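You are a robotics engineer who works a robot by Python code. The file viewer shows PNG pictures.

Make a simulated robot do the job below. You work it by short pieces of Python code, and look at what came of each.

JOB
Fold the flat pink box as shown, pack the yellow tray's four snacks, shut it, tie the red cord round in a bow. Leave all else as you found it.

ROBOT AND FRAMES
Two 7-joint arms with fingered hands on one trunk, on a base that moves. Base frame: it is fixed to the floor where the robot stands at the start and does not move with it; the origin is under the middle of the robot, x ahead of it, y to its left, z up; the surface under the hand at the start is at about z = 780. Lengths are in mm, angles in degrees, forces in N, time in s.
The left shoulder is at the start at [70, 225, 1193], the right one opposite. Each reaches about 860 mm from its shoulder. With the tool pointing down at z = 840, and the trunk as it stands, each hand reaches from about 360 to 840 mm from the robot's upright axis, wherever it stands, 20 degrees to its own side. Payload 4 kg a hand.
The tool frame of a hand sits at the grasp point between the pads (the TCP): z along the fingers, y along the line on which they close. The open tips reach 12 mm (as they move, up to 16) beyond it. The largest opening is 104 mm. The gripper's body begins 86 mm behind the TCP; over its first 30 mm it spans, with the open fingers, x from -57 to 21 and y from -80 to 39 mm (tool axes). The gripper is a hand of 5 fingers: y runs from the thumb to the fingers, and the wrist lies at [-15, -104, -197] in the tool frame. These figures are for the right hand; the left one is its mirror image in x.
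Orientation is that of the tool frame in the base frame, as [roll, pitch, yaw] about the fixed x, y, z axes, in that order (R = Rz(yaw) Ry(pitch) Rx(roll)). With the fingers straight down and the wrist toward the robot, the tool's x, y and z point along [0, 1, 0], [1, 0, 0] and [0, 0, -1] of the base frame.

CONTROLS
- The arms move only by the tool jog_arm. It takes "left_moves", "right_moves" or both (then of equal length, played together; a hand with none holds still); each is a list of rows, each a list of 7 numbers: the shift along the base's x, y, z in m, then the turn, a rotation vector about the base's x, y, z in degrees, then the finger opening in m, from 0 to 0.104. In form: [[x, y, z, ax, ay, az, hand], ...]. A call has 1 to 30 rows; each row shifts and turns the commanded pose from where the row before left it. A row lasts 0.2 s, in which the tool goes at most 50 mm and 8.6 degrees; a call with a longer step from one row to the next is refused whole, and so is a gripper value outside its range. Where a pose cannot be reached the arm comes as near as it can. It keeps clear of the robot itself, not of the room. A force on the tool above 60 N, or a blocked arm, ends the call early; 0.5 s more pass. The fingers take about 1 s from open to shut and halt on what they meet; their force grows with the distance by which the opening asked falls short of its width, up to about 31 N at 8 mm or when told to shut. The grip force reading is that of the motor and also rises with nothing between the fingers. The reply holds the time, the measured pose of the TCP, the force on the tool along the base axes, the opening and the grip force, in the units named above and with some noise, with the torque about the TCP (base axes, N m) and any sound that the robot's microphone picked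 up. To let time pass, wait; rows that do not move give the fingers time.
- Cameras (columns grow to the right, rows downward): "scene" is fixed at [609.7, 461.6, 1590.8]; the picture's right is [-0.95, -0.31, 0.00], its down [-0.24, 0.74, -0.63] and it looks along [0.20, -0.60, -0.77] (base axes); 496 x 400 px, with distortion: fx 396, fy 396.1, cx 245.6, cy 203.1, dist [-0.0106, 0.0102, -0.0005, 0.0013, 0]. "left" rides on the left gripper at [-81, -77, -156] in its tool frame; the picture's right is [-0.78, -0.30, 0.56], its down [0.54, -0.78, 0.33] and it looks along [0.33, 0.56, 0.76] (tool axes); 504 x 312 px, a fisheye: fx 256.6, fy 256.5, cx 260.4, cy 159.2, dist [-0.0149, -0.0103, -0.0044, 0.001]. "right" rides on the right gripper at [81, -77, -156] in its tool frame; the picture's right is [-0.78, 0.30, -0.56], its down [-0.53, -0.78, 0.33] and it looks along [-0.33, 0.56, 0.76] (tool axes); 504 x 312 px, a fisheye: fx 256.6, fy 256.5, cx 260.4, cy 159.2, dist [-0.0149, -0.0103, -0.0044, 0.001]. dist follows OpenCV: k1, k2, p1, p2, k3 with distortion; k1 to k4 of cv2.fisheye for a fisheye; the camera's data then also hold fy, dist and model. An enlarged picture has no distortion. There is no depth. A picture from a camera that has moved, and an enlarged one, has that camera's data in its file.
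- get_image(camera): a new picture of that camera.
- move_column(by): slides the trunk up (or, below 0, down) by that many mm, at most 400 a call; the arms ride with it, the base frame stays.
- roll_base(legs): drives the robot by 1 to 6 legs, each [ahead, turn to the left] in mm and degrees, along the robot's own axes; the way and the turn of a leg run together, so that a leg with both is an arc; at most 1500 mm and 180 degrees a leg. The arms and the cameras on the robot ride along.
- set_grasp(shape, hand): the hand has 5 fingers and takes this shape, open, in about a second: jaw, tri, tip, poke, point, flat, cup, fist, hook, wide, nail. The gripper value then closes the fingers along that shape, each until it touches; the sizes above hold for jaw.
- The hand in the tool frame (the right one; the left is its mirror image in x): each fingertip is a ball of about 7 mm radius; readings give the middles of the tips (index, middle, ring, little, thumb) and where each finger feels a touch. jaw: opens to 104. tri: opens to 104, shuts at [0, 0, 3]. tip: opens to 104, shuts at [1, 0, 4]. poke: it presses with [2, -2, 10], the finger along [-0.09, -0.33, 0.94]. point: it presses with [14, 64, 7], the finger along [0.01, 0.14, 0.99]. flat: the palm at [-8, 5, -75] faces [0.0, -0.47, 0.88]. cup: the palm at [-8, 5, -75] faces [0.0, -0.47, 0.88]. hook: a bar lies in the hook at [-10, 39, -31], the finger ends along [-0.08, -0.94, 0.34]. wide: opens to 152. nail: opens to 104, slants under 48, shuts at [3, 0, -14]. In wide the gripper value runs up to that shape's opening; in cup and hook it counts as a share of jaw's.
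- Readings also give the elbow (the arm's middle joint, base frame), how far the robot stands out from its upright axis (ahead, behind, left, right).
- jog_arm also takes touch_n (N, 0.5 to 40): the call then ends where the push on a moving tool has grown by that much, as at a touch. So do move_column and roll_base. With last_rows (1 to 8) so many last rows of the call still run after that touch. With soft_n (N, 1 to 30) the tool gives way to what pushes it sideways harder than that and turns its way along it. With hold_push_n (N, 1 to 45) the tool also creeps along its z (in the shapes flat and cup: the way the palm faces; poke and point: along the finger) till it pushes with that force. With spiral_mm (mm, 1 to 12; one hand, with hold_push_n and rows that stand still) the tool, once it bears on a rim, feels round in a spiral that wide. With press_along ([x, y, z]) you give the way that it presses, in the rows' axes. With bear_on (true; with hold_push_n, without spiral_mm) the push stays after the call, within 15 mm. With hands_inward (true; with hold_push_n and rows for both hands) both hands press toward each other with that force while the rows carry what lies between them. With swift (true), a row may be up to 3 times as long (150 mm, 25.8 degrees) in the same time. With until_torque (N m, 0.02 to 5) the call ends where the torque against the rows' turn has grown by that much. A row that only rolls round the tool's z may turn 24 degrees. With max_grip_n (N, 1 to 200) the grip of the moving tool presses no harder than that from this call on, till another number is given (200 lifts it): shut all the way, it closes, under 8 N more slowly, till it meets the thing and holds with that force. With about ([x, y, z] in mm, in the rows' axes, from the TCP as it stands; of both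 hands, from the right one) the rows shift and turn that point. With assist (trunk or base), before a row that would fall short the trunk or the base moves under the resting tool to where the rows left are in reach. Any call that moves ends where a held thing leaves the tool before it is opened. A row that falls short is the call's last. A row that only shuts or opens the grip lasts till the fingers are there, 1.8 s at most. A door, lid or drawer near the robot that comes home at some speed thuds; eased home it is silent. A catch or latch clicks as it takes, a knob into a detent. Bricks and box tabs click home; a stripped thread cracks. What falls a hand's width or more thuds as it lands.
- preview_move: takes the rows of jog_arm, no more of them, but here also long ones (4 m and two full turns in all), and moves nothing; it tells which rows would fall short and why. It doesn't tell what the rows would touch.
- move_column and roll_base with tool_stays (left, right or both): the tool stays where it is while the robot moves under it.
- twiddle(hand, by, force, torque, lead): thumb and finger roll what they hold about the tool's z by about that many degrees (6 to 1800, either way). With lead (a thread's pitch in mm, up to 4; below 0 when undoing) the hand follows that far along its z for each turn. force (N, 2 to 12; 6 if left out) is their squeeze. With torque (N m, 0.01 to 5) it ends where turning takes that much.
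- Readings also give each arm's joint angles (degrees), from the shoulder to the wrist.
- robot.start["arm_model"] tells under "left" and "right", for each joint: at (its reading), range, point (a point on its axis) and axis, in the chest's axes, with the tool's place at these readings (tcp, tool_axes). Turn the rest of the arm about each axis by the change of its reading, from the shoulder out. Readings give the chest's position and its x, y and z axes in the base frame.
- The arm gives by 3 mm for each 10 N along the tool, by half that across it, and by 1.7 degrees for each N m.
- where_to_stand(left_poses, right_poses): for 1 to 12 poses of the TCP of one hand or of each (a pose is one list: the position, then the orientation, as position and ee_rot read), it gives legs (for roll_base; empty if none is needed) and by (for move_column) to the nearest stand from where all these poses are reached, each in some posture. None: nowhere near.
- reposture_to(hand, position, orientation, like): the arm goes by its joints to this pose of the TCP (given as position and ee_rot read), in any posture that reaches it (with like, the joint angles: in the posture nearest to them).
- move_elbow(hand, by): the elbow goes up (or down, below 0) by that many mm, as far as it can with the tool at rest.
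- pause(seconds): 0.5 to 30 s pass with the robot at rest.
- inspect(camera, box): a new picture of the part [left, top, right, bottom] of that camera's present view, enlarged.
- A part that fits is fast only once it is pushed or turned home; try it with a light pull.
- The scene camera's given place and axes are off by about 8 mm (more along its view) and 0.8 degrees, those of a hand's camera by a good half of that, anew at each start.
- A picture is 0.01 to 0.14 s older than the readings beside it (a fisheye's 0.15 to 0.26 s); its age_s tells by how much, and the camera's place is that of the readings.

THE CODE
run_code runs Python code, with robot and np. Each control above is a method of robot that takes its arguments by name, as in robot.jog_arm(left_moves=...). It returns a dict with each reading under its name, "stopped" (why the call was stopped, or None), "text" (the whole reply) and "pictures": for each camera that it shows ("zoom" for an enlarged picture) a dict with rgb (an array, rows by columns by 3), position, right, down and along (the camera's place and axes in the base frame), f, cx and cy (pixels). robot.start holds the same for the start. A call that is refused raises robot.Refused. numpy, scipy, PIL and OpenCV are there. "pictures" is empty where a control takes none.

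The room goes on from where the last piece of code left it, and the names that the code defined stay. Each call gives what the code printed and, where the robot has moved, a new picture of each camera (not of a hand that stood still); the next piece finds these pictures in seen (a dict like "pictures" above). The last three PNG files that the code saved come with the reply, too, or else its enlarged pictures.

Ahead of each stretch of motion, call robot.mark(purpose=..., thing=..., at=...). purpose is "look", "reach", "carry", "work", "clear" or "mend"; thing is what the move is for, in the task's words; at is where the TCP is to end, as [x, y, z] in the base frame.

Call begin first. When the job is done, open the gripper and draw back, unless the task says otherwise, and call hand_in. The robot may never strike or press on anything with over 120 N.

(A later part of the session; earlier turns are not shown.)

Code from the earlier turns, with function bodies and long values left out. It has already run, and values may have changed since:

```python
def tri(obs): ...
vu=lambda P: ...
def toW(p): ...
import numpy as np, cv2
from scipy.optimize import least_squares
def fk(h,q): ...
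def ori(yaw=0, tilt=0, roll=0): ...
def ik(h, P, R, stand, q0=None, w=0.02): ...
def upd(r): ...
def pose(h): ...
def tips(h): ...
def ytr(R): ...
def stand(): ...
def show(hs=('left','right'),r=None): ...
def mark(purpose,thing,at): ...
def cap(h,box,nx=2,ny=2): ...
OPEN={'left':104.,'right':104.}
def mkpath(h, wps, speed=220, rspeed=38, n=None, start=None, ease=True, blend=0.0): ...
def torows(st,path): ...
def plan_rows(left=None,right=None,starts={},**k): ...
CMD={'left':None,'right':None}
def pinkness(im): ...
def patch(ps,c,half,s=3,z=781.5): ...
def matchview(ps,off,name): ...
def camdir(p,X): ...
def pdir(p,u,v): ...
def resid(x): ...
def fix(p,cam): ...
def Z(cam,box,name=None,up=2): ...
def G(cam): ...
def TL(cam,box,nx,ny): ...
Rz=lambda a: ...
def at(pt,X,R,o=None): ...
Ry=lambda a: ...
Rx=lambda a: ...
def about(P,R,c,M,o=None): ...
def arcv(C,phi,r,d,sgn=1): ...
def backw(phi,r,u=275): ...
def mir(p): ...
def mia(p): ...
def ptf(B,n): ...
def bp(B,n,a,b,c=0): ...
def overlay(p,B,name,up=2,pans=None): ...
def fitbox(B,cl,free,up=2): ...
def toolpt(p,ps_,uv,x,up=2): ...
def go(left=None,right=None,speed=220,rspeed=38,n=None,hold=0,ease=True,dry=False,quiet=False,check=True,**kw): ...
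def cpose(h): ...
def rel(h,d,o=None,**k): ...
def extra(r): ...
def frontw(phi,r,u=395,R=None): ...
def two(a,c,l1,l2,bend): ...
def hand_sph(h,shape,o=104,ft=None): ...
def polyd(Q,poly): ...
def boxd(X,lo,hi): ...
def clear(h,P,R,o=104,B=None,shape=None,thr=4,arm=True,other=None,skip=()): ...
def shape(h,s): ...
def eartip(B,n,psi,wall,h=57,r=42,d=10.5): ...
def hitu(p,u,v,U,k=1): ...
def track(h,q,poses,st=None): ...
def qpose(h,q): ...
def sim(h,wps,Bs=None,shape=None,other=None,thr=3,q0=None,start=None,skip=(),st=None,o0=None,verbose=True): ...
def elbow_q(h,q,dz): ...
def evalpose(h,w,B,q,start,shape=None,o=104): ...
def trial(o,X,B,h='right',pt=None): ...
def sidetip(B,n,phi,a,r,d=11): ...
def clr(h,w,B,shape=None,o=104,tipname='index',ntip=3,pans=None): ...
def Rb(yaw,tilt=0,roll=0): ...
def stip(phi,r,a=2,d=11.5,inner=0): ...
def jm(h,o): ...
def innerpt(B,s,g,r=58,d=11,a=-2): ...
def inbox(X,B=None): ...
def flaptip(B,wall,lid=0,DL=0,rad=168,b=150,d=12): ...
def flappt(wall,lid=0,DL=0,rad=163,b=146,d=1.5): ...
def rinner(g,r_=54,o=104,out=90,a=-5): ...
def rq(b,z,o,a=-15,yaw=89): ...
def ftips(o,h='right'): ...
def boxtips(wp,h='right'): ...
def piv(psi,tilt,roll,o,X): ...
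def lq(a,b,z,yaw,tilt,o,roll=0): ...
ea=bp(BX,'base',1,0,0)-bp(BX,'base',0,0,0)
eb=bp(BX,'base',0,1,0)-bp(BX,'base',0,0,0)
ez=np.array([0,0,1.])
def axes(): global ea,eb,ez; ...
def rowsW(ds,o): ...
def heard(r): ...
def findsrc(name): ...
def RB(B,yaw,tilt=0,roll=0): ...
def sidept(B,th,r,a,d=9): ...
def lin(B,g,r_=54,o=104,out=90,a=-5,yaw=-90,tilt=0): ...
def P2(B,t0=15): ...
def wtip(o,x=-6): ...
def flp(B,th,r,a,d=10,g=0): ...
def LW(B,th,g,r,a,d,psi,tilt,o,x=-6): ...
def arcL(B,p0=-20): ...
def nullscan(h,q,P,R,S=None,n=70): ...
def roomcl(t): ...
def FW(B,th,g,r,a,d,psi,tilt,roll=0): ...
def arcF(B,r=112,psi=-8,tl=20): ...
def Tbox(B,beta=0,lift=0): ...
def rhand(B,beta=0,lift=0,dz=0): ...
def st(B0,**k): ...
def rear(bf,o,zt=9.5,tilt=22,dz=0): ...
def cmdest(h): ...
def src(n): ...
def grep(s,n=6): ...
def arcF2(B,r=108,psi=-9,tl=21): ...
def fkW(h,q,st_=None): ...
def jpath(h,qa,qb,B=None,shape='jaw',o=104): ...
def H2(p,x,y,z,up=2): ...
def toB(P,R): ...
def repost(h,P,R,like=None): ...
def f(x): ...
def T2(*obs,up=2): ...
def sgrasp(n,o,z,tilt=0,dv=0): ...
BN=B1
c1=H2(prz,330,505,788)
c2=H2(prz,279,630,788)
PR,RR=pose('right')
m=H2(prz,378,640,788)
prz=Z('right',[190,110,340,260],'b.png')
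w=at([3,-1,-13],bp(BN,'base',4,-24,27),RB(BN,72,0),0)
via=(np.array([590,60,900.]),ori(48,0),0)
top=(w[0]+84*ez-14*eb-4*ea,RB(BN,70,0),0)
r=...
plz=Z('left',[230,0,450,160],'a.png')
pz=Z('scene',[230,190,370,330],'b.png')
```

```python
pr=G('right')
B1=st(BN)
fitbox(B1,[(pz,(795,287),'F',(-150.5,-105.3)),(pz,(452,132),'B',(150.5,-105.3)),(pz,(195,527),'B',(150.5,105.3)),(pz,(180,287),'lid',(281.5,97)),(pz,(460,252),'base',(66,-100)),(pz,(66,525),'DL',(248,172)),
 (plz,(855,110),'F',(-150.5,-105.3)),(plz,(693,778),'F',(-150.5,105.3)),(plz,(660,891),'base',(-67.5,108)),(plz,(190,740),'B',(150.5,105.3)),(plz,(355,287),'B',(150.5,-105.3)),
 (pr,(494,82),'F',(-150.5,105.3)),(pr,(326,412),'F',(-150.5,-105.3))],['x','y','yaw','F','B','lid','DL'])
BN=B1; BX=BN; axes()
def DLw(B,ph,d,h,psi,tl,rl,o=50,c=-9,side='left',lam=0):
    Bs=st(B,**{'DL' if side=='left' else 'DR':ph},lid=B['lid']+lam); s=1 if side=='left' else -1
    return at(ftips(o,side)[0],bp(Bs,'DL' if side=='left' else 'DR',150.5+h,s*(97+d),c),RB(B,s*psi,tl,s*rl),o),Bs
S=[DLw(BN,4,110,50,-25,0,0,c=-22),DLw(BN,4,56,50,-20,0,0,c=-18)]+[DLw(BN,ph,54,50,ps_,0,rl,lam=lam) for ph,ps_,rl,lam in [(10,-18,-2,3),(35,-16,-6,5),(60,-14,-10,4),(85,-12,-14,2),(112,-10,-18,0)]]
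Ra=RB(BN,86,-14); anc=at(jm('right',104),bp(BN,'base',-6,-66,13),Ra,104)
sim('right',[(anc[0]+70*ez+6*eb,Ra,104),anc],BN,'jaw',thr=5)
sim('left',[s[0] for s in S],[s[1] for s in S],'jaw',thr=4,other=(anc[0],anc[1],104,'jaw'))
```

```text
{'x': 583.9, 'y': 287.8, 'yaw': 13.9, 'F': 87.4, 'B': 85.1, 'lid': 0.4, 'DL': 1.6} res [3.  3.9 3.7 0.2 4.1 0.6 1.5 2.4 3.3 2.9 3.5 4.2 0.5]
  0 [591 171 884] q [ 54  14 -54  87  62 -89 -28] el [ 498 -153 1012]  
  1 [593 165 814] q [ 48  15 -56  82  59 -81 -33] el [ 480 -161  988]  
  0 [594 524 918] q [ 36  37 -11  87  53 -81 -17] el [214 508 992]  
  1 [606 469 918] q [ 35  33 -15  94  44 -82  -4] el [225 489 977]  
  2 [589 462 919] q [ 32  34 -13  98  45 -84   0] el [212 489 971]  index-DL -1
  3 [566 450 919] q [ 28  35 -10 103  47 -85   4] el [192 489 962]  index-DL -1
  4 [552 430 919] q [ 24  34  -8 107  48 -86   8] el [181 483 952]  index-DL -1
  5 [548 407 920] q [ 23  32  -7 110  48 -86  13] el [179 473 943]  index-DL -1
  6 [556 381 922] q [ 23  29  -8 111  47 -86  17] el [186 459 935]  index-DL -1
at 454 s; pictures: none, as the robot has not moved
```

```python
mark('reach','left dust flap of the lid',S[1][0][0])
shape('right','jaw'); OPEN['right']=104; CMD['right']=None
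r=go(right=[(anc[0]+70*ez+6*eb,Ra,104),anc],left=[S[0][0],S[1][0]],speed=130,max_grip_n=12)
r=upd(robot.jog_arm(right_moves=rowsW([(0,0,-3),(0,0,-2),(0,0,-2),(0,0,0),(0,0,0),(0,0,0)],104),hold_push_n=18,bear_on=True)); extra(r); CMD['right']=None; show(('right',))
print(inbox(np.array(tips('right'))))
mark('work','left dust flap of the lid',S[-1][0][0])
r=go(left=[s[0] for s in S[2:5]],speed=60,touch_n=5)
plz=Z('left',[150,0,450,220],'a.png')
pz=Z('scene',[200,140,370,345],'b.png')
```

```text
right jaw 92.4 [[5.8, 55.5, 4.1], [-11.1, 50.2, 4.0], [-27.8, 50.5, 1.6], [-43.5, 47.7, -14.3], [1.9, -57.4, 1.8]]
L [607.7 471.2 917.9] ytr [-6.5  0.1 -0.1] F [0.3 0.9 0. ] w 50.0 g 0.1 el [228 487 977] q [ 36  33 -15  93  45 -82  -5]
R [592.8 166.7 814.7] ytr [ 99.8 -13.9   0.1] F [-0.4 -0.3  0.4] w 96.0 g 0.0 el [ 481 -160  985] q [ 48  14 -56  82  59 -81 -33]
  >>  right_still pressing with: 18 | right_touch: [-, [-7.0, 60.1, 11.8], -, -, -] | Lmean [-0.22 -0.01  0.1 ] | Rmean [-0.41 -0.38 17.44]
R [594.5 168.2 805.2] ytr [ 99.7 -11.3  -0.7] F [-0.3 -2.4 20.5] w 94.7 g 0.1 el [ 475 -165  982] q [ 47  15 -55  82  59 -78 -35]
[[ -21.   -62.7    7.9]
 [  -3.2  -64.8    8. ]
 [  14.1  -62.    10.1]
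 [  28.4  -63.9   28.9]
 [ -22.8 -176.2   33. ]]
  >>  left_touch: [[-11.0, 30.6, 5.6], -, -, -, -] | right_still pressing with: 18 | right_touch: [-, [-8.2, 62.2, 11.0], -, -, -]
L [549.7 428.2 918.1] ytr [ 0.2 -0.4 -9.7] F [1.3 1.9 0.1] w 50.0 g 0.1 el [181 484 952] q [ 25  34  -9 107  48 -86   9]
at 463 s; pictures: scene, right, left, a.png, b.png
```

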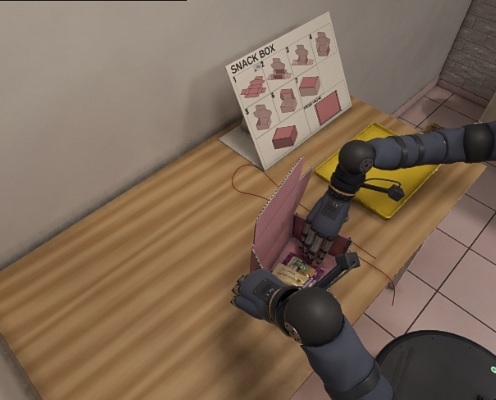

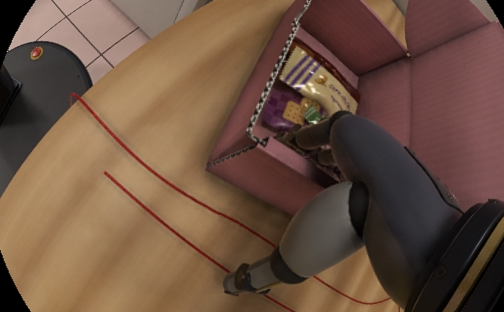

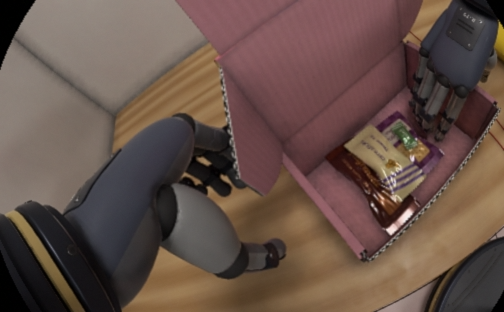

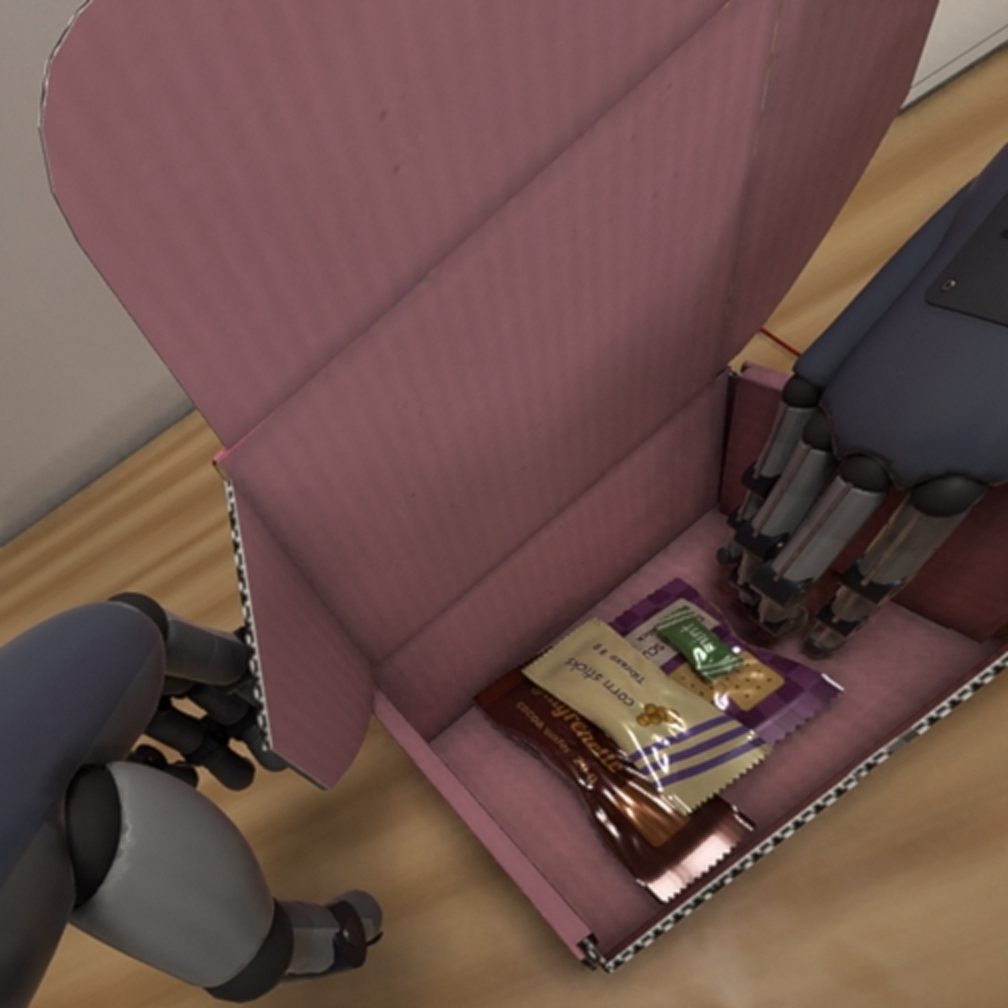

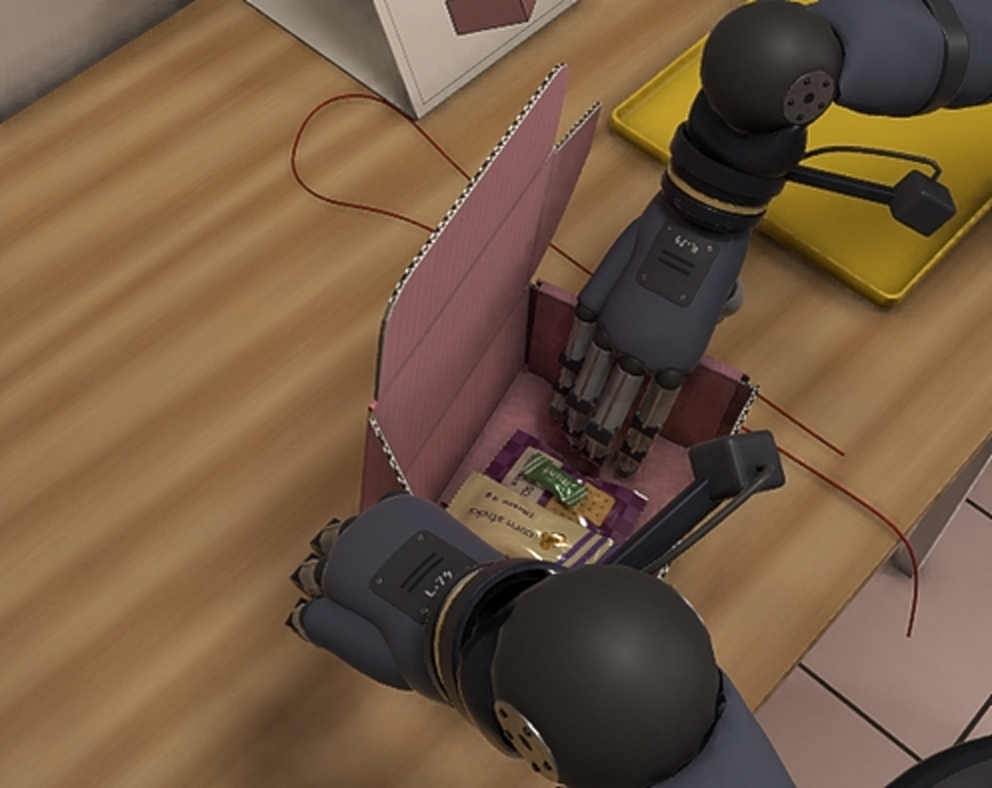

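```python
r=go(left=[s[0] for s in S[5:]],speed=60,touch_n=5)
plz=Z('left',[150,0,450,220],'a.png')
pz=Z('scene',[200,140,370,345],'b.png')
```

```text
>>  left_touch: [[-12.8, 42.1, -9.0], -, -, -, -] | right_still pressing with: 18 | right_touch: [-, [-7.9, 62.6, 11.3], -, -, -]
L [553.5 379.1 924.1] ytr [  4.   -0.2 -17.9] F [-0.9  2.3  0. ] w 50.0 g 0.1 el [187 463 936] q [ 23  30  -9 110  47 -86  18]
at 468 s; pictures: scene, left, a.png, b.png
```

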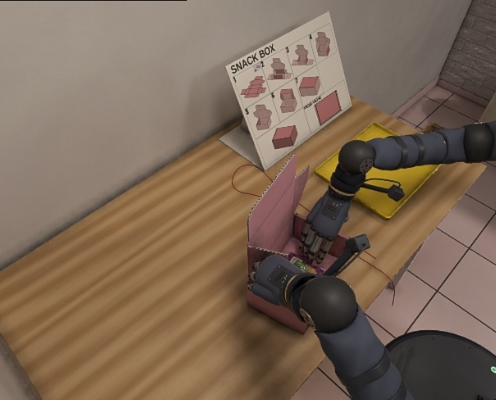

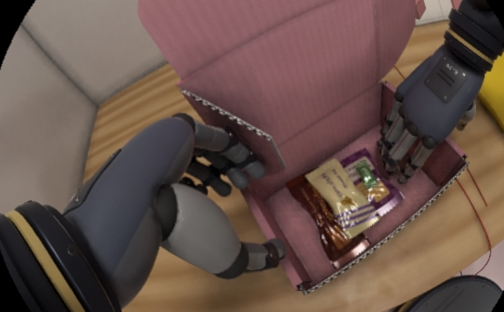

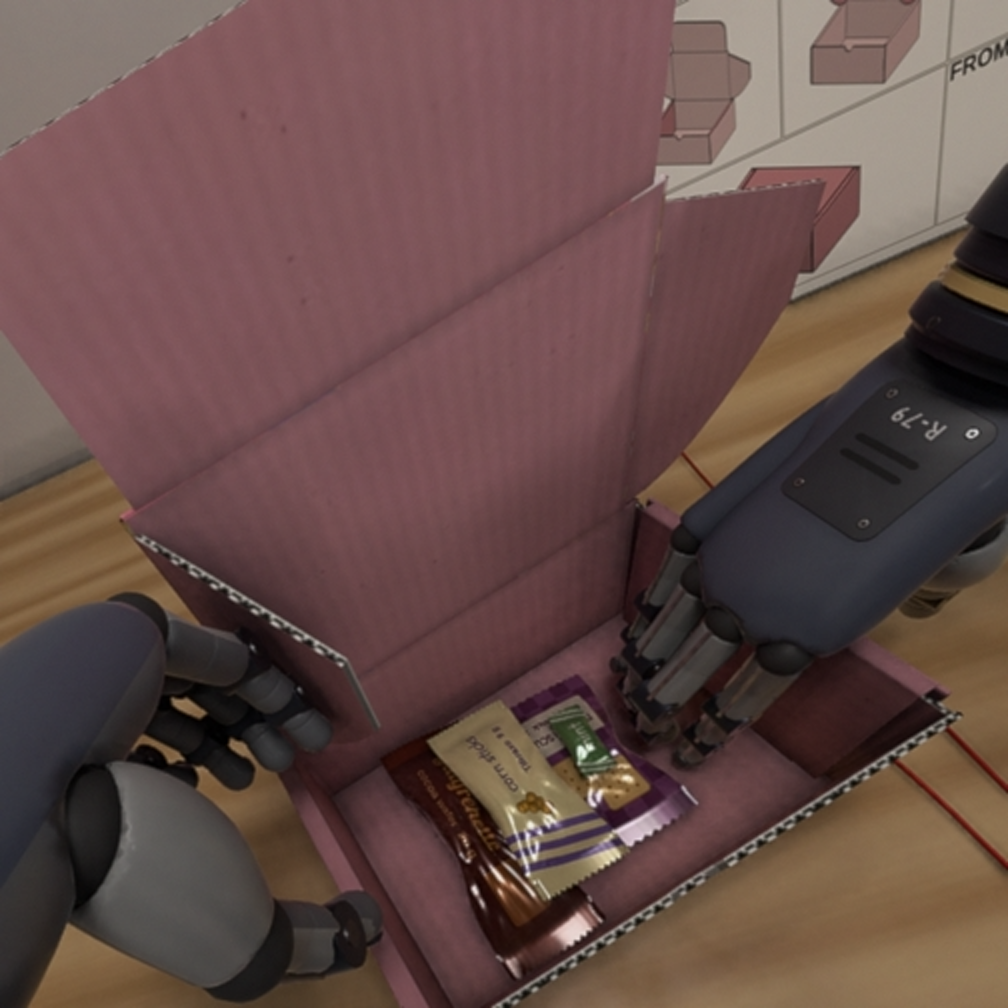

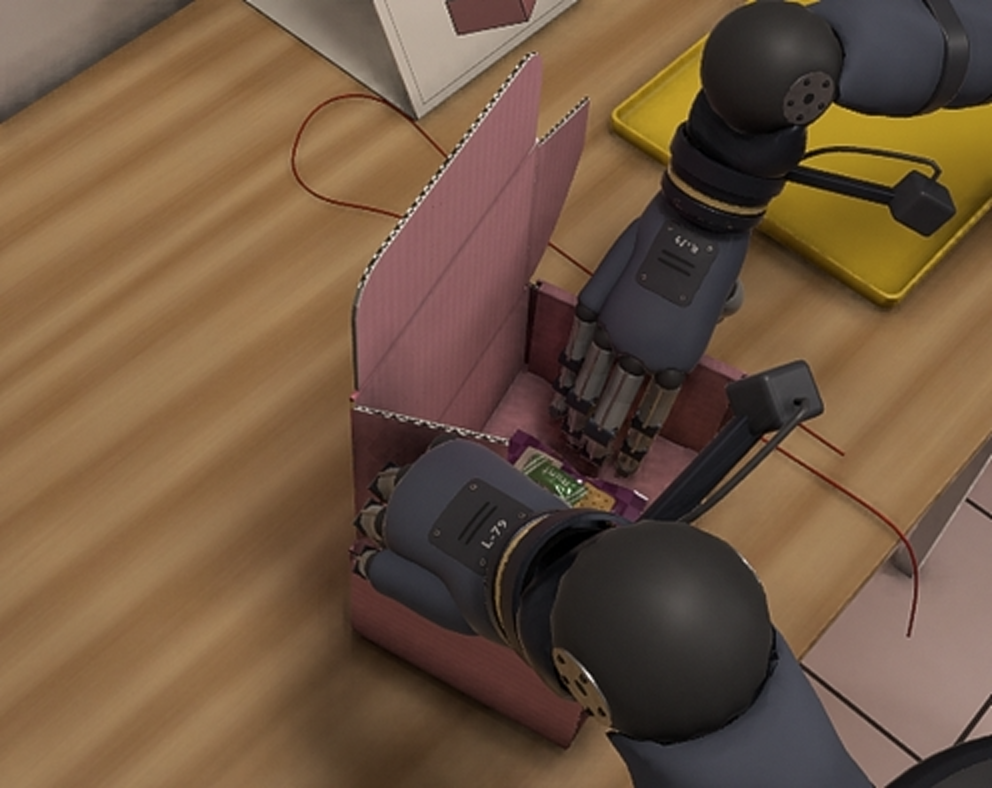

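```python
B1=st(BN,DL=110)
fitbox(B1,[(pz,(353,399),'lid',(281.5,97)),(pz,(537,145),'lid',(281.5,-97)),(pz,(589,98),'DR',(248,-172)),(pz,(528,282),'B',(150.5,-105.3)),(plz,(123,518),'lid',(281.5,97)),(plz,(665,178),'lid',(281.5,-97)),(plz,(345,661),'DL',(248,172)),(plz,(823,183),'DR',(248,-172)),(plz,(636,502),'B',(150.5,-105.3))],['B','lid','DL','DR'])
Bt=st(BN,DL=65,B=86,lid=1)
E0=inbox(bp(Bt,'T',359.5,50)); print(E0, inbox(bp(Bt,'lid',281.5,50)))
cp=np.array([3,56,-22.])
def Ew(da,dz,tl): return at(cp,bp(BN,'base',E0[0]-da,48,E0[2]-dz),RB(BN,-4,tl),104)
def Tw(tau,lam,r_,tl): 
    Bs=st(Bt,T=tau,lid=lam); return at([3,59,3.5],bp(Bs,'T',281.5+r_,48,-9),RB(BN,-4,tl),104),Bs
def solveE(da,dz):
    X=np.array([E0[0]-da,E0[2]-dz]); s=least_squares(lambda x: (ptf(BN,'base')[0].T@(bp(st(Bt,lid=x[0],T=x[1]),'T',359.5,50)-ptf(BN,'base')[1]))[[0,2]]-X,[0,30]); return st(Bt,lid=s.x[0],T=s.x[1])
Wt=[(pose('left')[0]+58*eb+8*ez-6*ea,RB(BN,-10,8,-8),80),(bp(BN,'base',5,165,250),RB(BN,-10,42,0),104),(Ew(4,-30,62)[0]+35*eb,Ew(4,-30,62)[1],104),Ew(0,-8,65)]
Bs=[Bt]*4
for da,dz,tl in [(20,2,65),(30,15,63),(50,30,58)]:
    Wt.append(Ew(da,dz,tl)); Bs.append(solveE(da,dz)); print(round(Bs[-1]['lid']),round(Bs[-1]['T']))
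for tau,lam,r_,tl in [(78,-2,58,48),(98,0,60,38),(120,0,60,28)]:
    w,b=Tw(tau,lam,r_,tl); Wt.append(w); Bs.append(b)
sim('left',Wt,Bs,'jaw',thr=4,other=(*pose('right'),104,'jaw'))
for w in Wt: print(boxtips(w,'left')[[1,4]].tolist())
```

```text
{'B': 85.4, 'lid': 3.1, 'DL': 117.4, 'DR': -2.4} res [2.3 5.4 2.7 2.5 1.4 1.9 1.4 2.9 1.8]
[ 84.2  50.  291.5] [ 80.1  50.  213.6]
0 17
-7 44
-5 60
  0 [534 434 932] q [ 16  36  -3 117  43 -80  13] el [139 480 942]  index-DL -10, middle-DL -8, ring-DL 1
  1 [ 549  449 1033] q [  5  31   7 129  33 -52   7] el [ 95 451 918]  
  2 [ 636  384 1045] q [  9   6  -4 119   4 -28   3] el [157 322 874]  
  3 [ 651  351 1022] q [  7   0  -6 114  -2 -19   2] el [156 283 870]  index-T -4, ring-T 4
  4 [ 632  346 1012] q [  3   0  -6 117  -2 -17   2] el [133 277 866]  index-T -6, middle-T -2, ring-T -4, little-T -2
  5 [ 620  343 1000] q [  0   0  -6 118  -2 -19   2] el [119 274 865]  index-T -8, middle-T -3, ring-T -5, little-T -4
  6 [595 338 985] q [ -3   0  -6 123  -2 -25   1] el [ 98 270 864]  index-T -8, middle-T -4, ring-T -6, little-T -6
  7 [565 333 981] q [ -4   0  -7 131  -2 -42   1] el [ 93 270 864]  index-T -1, middle-T -1, ring-T 2
  8 [546 328 968] q [ -3   0  -7 135  -1 -57   1] el [104 271 864]  index-T -1, middle-T -2, ring-T 2
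  9 [544 328 954] q [  3   0  -7 134  -1 -72   1] el [135 276 866]  index-T -1, middle-T -2, ring-T 1
[[34.8, 156.8, 150.1], [-60.2, 160.9, 140.0]]
[[52.7, 167.8, 286.5], [-37.3, 172.5, 208.0]]
[[105.1, 89.3, 311.9], [47.2, 82.3, 207.6]]
[[109.5, 54.2, 291.2], [57.2, 46.9, 184.0]]
[[89.5, 54.2, 281.2], [37.2, 46.9, 174.0]]
[[79.2, 54.3, 267.4], [23.2, 47.2, 162.0]]
[[58.3, 54.3, 250.3], [-6.6, 47.8, 150.1]]
[[35.5, 56.0, 239.2], [-45.8, 50.6, 151.8]]
[[22.8, 56.0, 217.9], [-72.4, 51.6, 145.8]]
[[25.3, 56.0, 194.8], [-80.9, 52.4, 140.3]]
at 468 s; pictures: none, as the robot has not moved
```

```python
sim('right',[(pose('right')[0]+[0,0,.1],pose('right')[1],104)],st(Bt,T=120,lid=8),'jaw',thr=25,skip=('index-table','middle-table','ring-table'))
mark('reach','tuck flap of the lid',Wt[3][0])
r=go(left=Wt[:4],speed=170,rspeed=36)
plz=Z('left',[120,0,400,220],'a.png')
pz=Z('scene',[200,140,370,345]); overlay(pz,Bt,'b.png',pans=['lid','T','DL','DR'])
```

```text
0 [592 167 807] q [ 47  15 -55  82  60 -78 -35] el [ 472 -166  983]  index-base 2, middle-base 2, ring-base 5, little-base 25, index-FR 25, palm-FR 20, little-BR 19, palm-BR 19, ring-SR 25, little-SR 18, thumb-SR 21, palm-SR 14, index-TR 20, middle-TR 24, ring-TR 18, little-TR 11, thumb-TR 21, palm-TR 7, index-IR 17, middle-IR 21, ring-IR 16, little-IR 9, palm-IR 7
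  >>  left_touch: [[-6.6, 47.3, -10.1], -, -, -, -] | right_still pressing with: 18 | right_touch: [-, [-7.8, 61.8, 11.2], -, -, -]
L [ 651.2  351.6 1023.5] ytr [ 9.9 64.7  0.2] F [-0.6 -0.8  1.4] w 102.4 g 0.2 el [159 295 866] q [  7   2  -7 114  -6 -20   7]
at 472 s; pictures: scene, left, a.png, b.png
```

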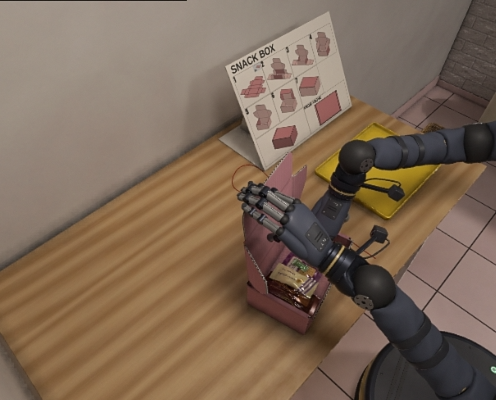

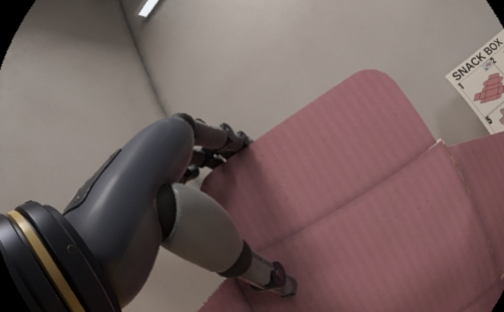

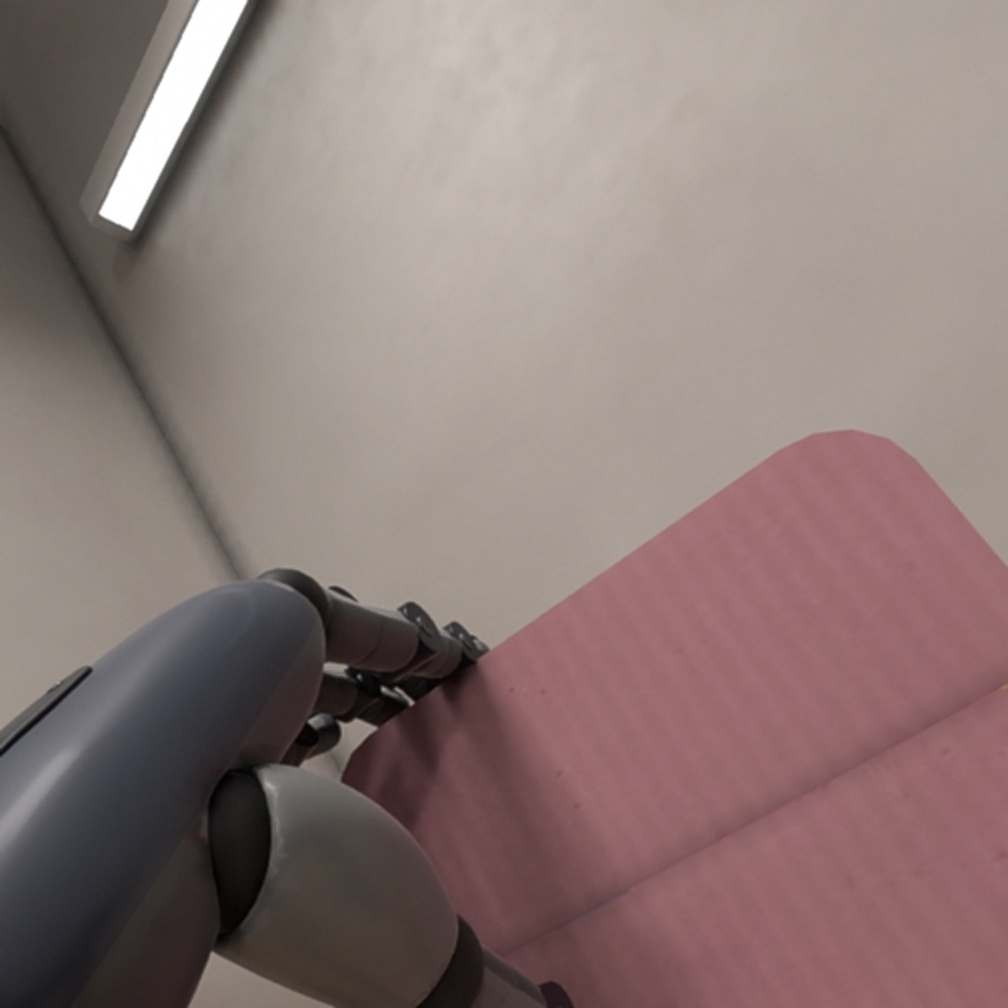

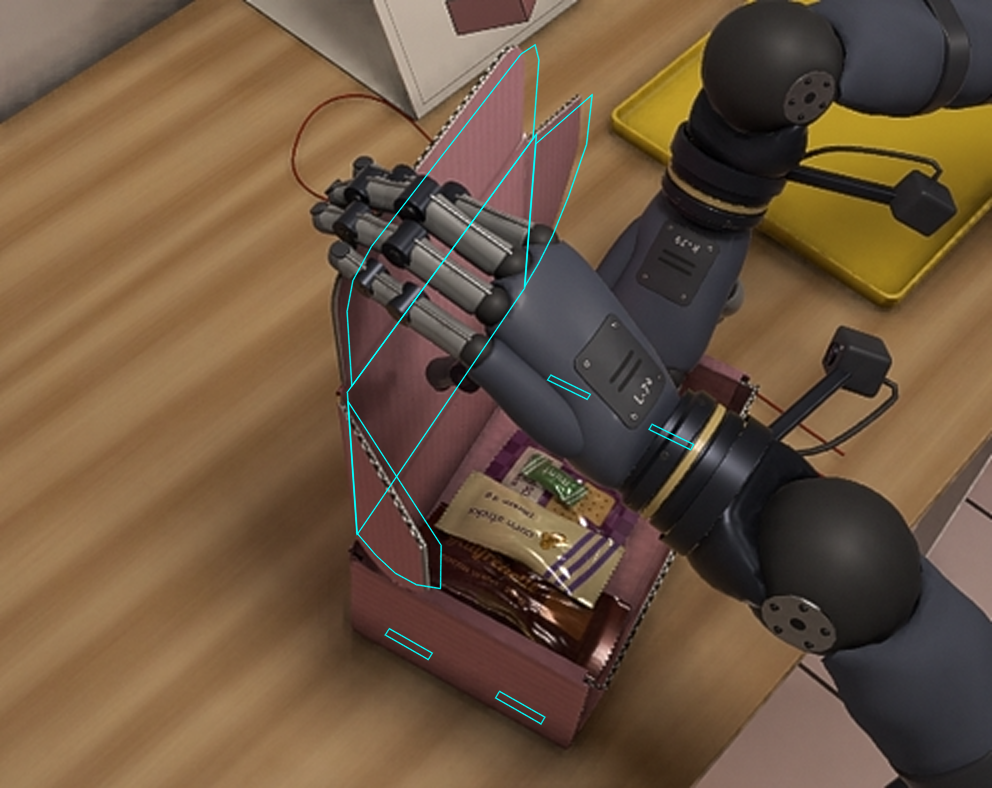

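```python
mark('work','tuck flap of the lid',Wt[-1][0])
r=go(left=[Ew(20,-3,65),Ew(30,10,63),Ew(48,26,58)],speed=50,touch_n=16)
plz=Z('left',[150,0,480,260],'a.png')
pz=Z('scene',[200,140,370,345],'b.png')
```

```text
>> stopped in row 6 (left hand): the force on the tool changed by as much as was asked; the commanded pose now li left_touch: [[-7.1, 52.6, -8.2], -, -, -, -] | right_still pressing with: 18 | right_touch: [-, [-6.8, 62.1, 11.1], -, -, -]
L [ 613.1  341.5 1019.2] ytr [ 9.9 64.5 -0.2] F [-0.4 -0.2 10.1] w 100.6 g 0.1 el [121 285 864] q [  0   2  -7 121  -6 -20   7]
at 475 s; pictures: scene, left, a.png, b.png
```

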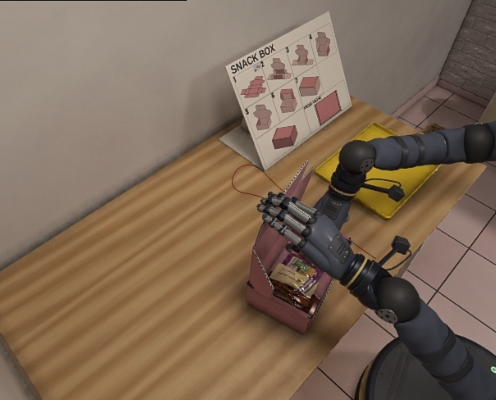

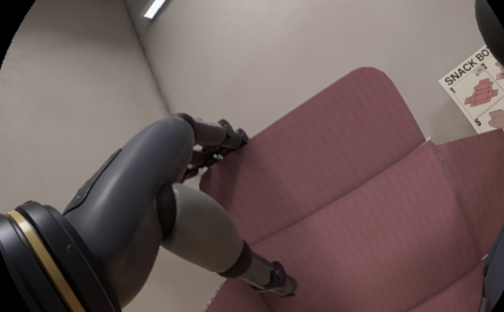

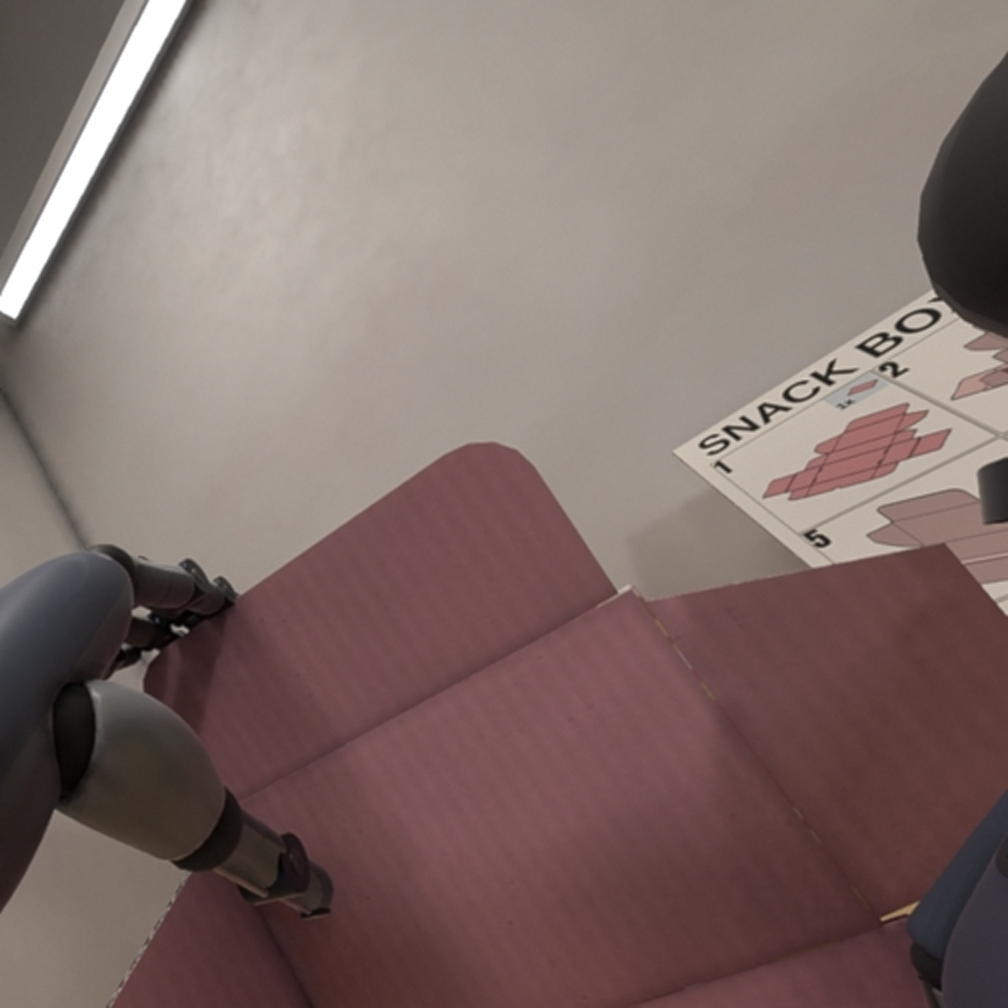

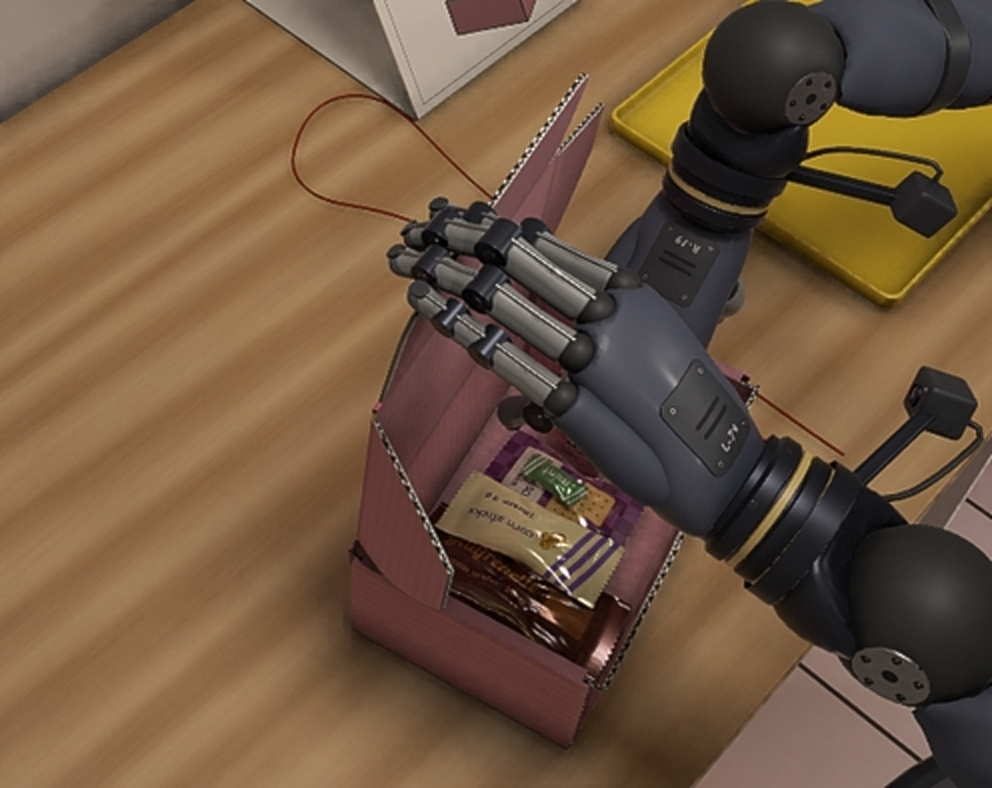

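```python
print([l for l in r['text'].split('\n') if l.startswith('stopped')])
CMD['left']=cmdest('left')
r=go(left=[Ew(40,14,63),Ew(52,27,58)],speed=50,touch_n=16)
plz=Z('left',[150,0,480,260],'a.png')
pz=Z('scene',[200,140,370,345],'b.png')
```

```text
["stopped in row 6 (left hand): the force on the tool changed by as much as was asked; the commanded pose now lies on the row's line, as far along as the tool got"]
  >>  left_touch: [[-8.8, 36.8, -33.4], -, -, -, -] | right_still pressing with: 18 | right_touch: [-, [-6.6, 61.9, 11.5], -, -, -]
L [592.2 337.5 983.6] ytr [ 9.8 57.3 -0.2] F [-0.3 -0.9  2.5] w 100.5 g 0.0 el [ 96 282 865] q [ -4   3  -8 124  -5 -26   7]
at 480 s; pictures: scene, left, a.png, b.png
```

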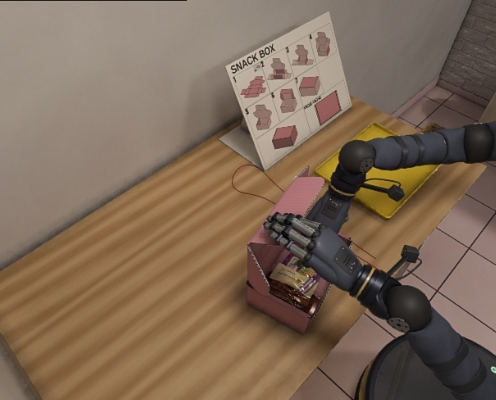

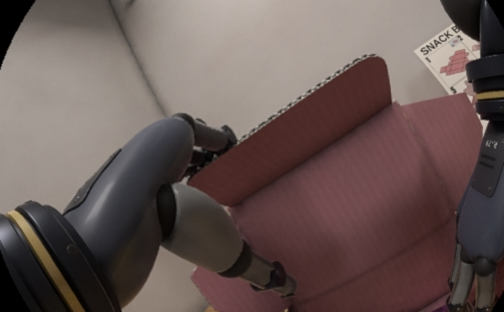

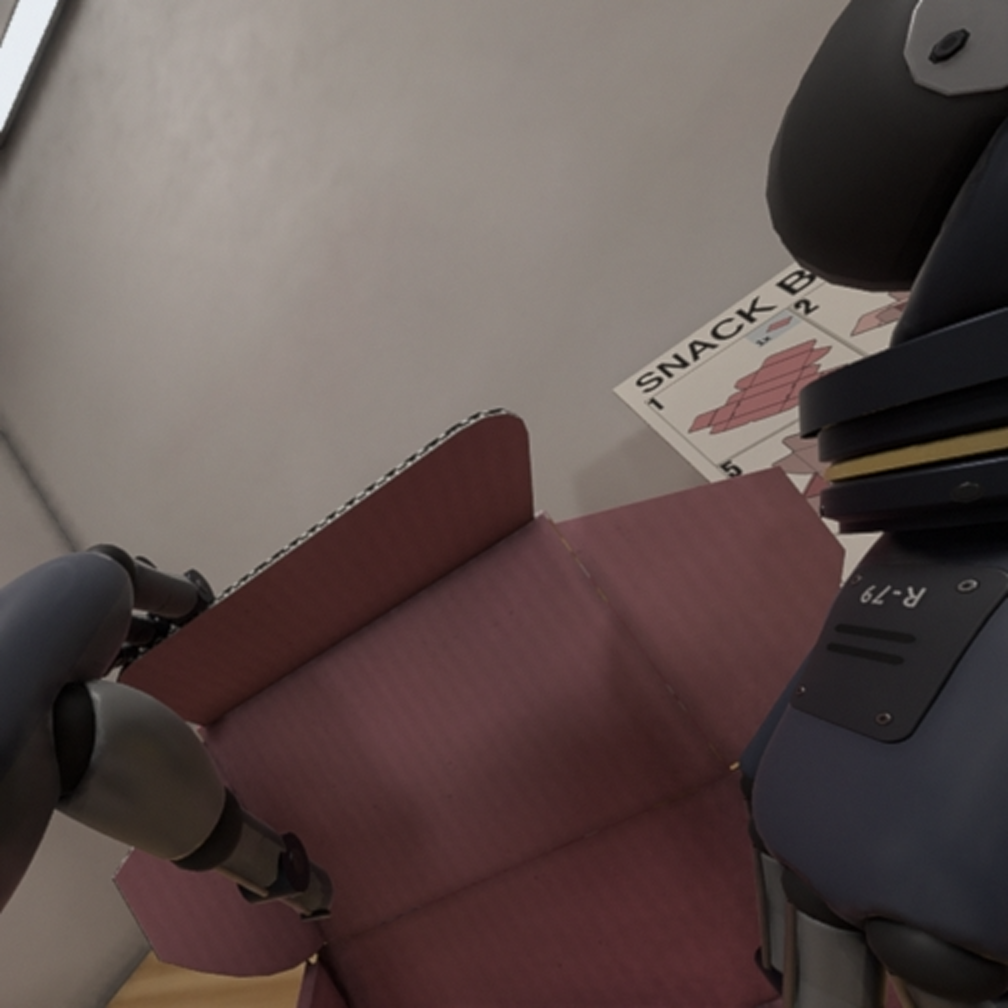

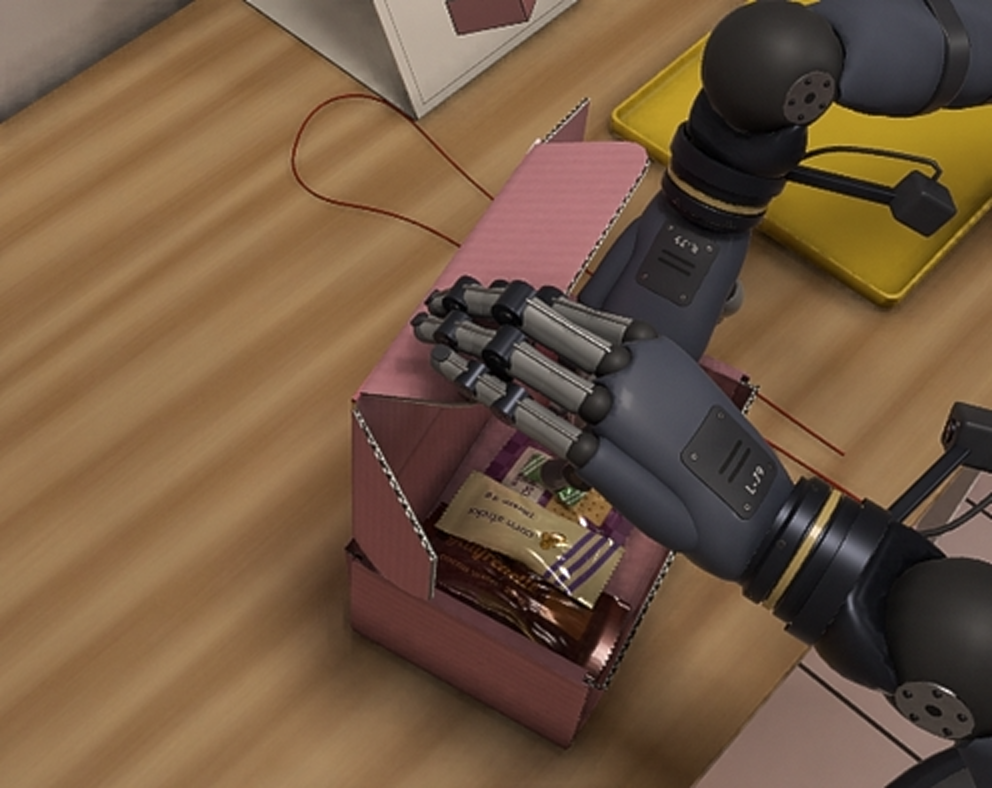

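```python
r=go(left=Wt[7:],speed=70,rspeed=25)
plz=Z('left',[150,0,480,260],'a.png')
pz=Z('scene',[200,140,370,345],'b.png')
```

```text
>>  left_touch: [-, [15.0, 65.9, 10.3], -, -, -] | right_still pressing with: 18 | right_touch: [-, [-7.8, 62.4, 11.1], -, -, -]
L [542.2 329.8 950.8] ytr [10.  27.8  0.3] F [-1.5 -1.4  5.5] w 101.5 g 0.0 el [130 355 873] q [  5  13 -14 134  -1 -72  16]
at 485 s; pictures: scene, left, a.png, b.png
```

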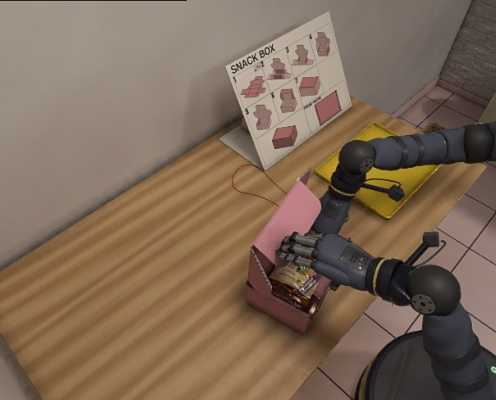

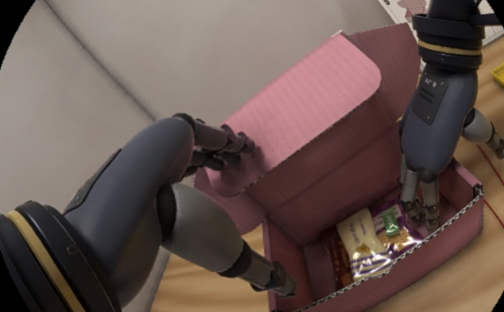

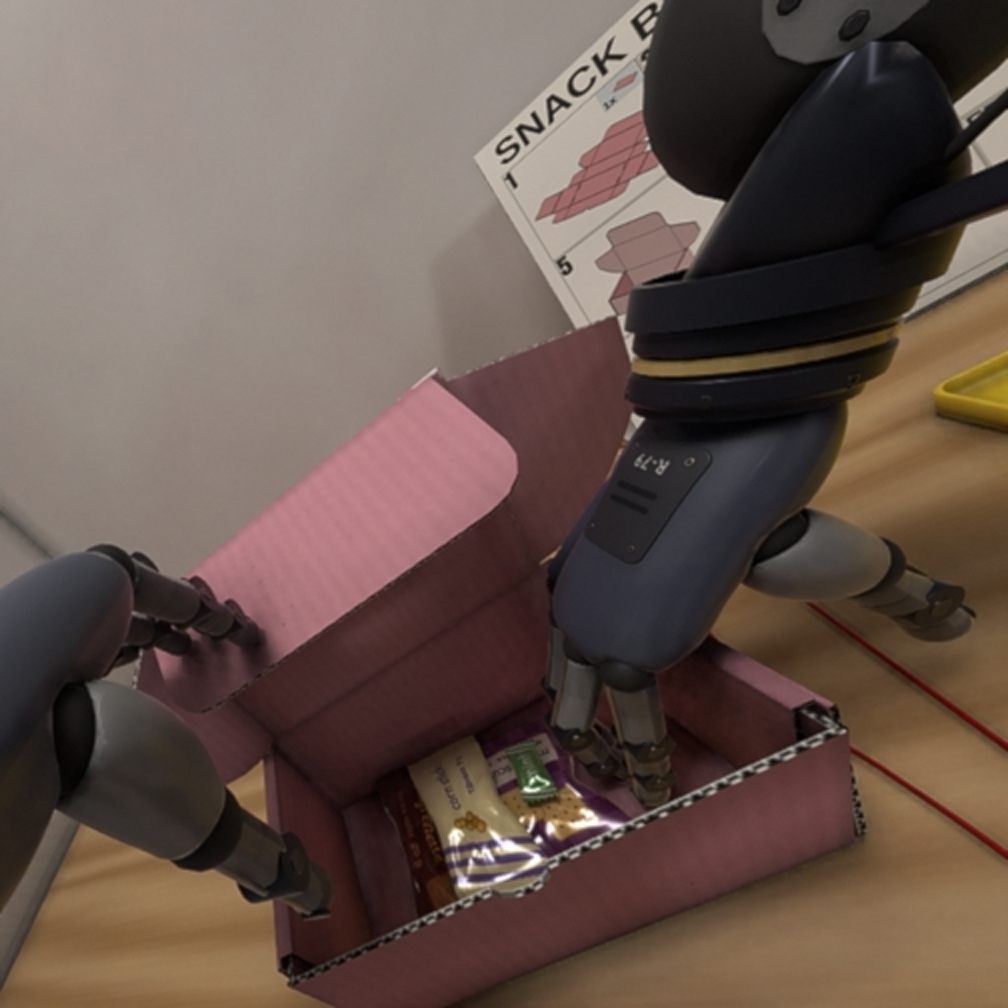

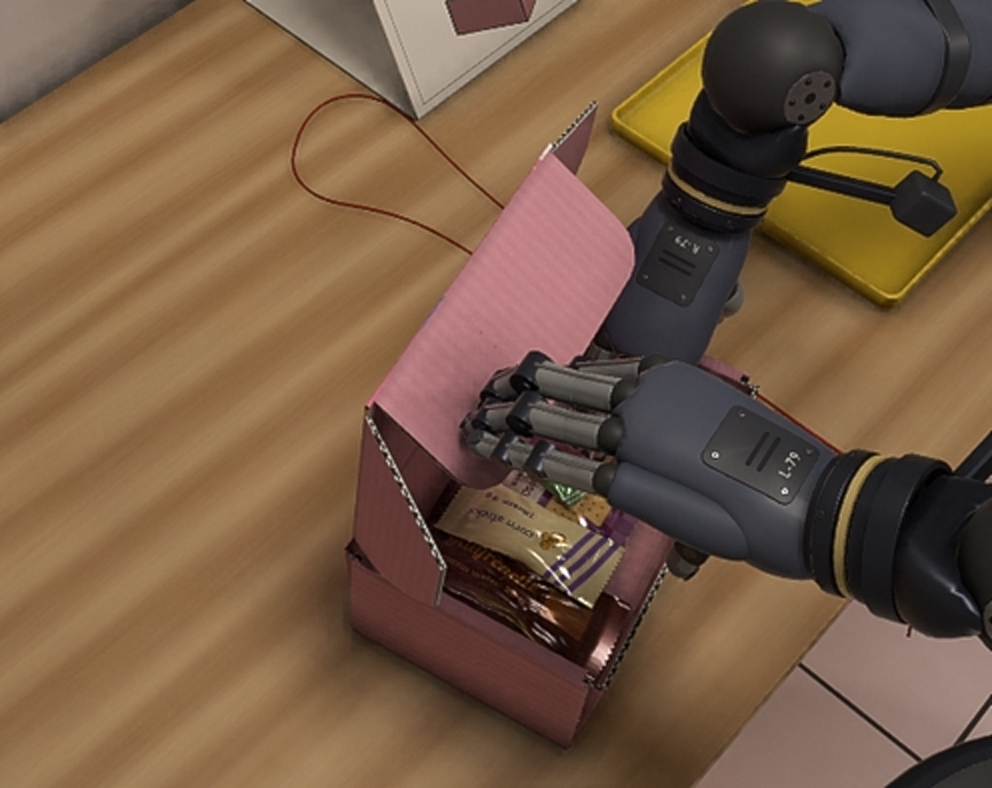

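```python
Bt=st(BN,DL=65,B=85.5,lid=1,T=64,DR=-2)
rel1=Tw(90,3,62,32)[0]; rel2=(Tw(66,1,70,34)[0][0]-14*ea+6*ez,Tw(66,1,70,34)[0][1],96)
Rla=RB(BN,-3,-10); la=at([2.5,27,4],bp(BN,'base',-22,104.8,86+11),Rla,40)
rel3=(la[0]+75*ez-22*ea-10*eb,RB(BN,-3,6),60)
print(boxtips(la,'left').tolist())
sim('left',[rel1,rel2,rel3,la],[None,Bt,Bt,Bt],'jaw',thr=5)
SR_=[DLw(Bt,-2,110,52,-28,0,0,c=-24,side='right'),DLw(Bt,-2,58,52,-22,0,0,c=-20,side='right')]+[DLw(Bt,ph,54,52,ps_,0,rl,lam=lam,side='right') for ph,ps_,rl,lam in [(8,-20,-2,3),(35,-18,-6,6),(60,-16,-10,6),(85,-14,-14,4),(106,-12,-18,2)]]
PR,RR=pose('right')
r1=(PR+98*ez-4*eb-6*ea,RB(BN,84,-8),104); r2=(bp(BN,'base',-5,-215,128),RB(BN,55,-2),70)
sim('right',[r1,r2]+[s[0] for s in SR_],[Bt,Bt]+[s[1] for s in SR_],'jaw',thr=5,other=(la[0],la[1],40,'jaw'))
```

```text
[[-22.4, 96.3, 97.0], [-21.6, 113.3, 97.0], [-19.0, 130.2, 100.8], [-15.7, 145.0, 115.2], [-76.0, 105.1, 108.0]]
  0 [537 326 979] q [  5  13 -14 138  -2 -72  16] el [127 350 873]  
  1 [ 533  325 1013] q [  9  12 -13 141  -1 -77  15] el [147 353 876]  index-T 3, middle-T 1, ring-T 3
  2 [493 362 964] q [  18   15   -6  135   15 -107   13] el [191 384 896]  
  3 [512 377 889] q [  21   15   -8  117   16 -107   11] el [205 385 901]  ring-DL -5, index-TL 4, middle-TL 4
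  0 [588 162 905] q [ 52  18 -50  92  65 -87 -27] el [ 492 -176 1006]  
  1 [631  78 911] q [ 43  32 -40 105  58 -80  -6] el [ 461 -263  991]  
  2 [716  87 920] q [ 47  25 -39  94  40 -79  14] el [ 478 -225  997]  
  3 [695 138 920] q [ 48  18 -43  94  31 -83  25] el [ 481 -183  991]  
  4 [671 136 922] q [ 45  19 -42 100  30 -86  29] el [ 472 -190  981]  index-DR -1
  5 [642 135 920] q [ 42  20 -41 106  30 -87  34] el [ 458 -199  967]  index-DR -1
  6 [620 145 919] q [ 39  19 -40 109  29 -88  39] el [ 447 -197  955]  index-DR -1
  7 [605 164 920] q [ 37  16 -40 110  27 -87  43] el [ 440 -185  947]  index-DR -1
  8 [600 185 921] q [ 36  14 -40 109  26 -86  46] el [ 434 -172  941]  index-DR -1
at 485 s; pictures: none, as the robot has not moved
```

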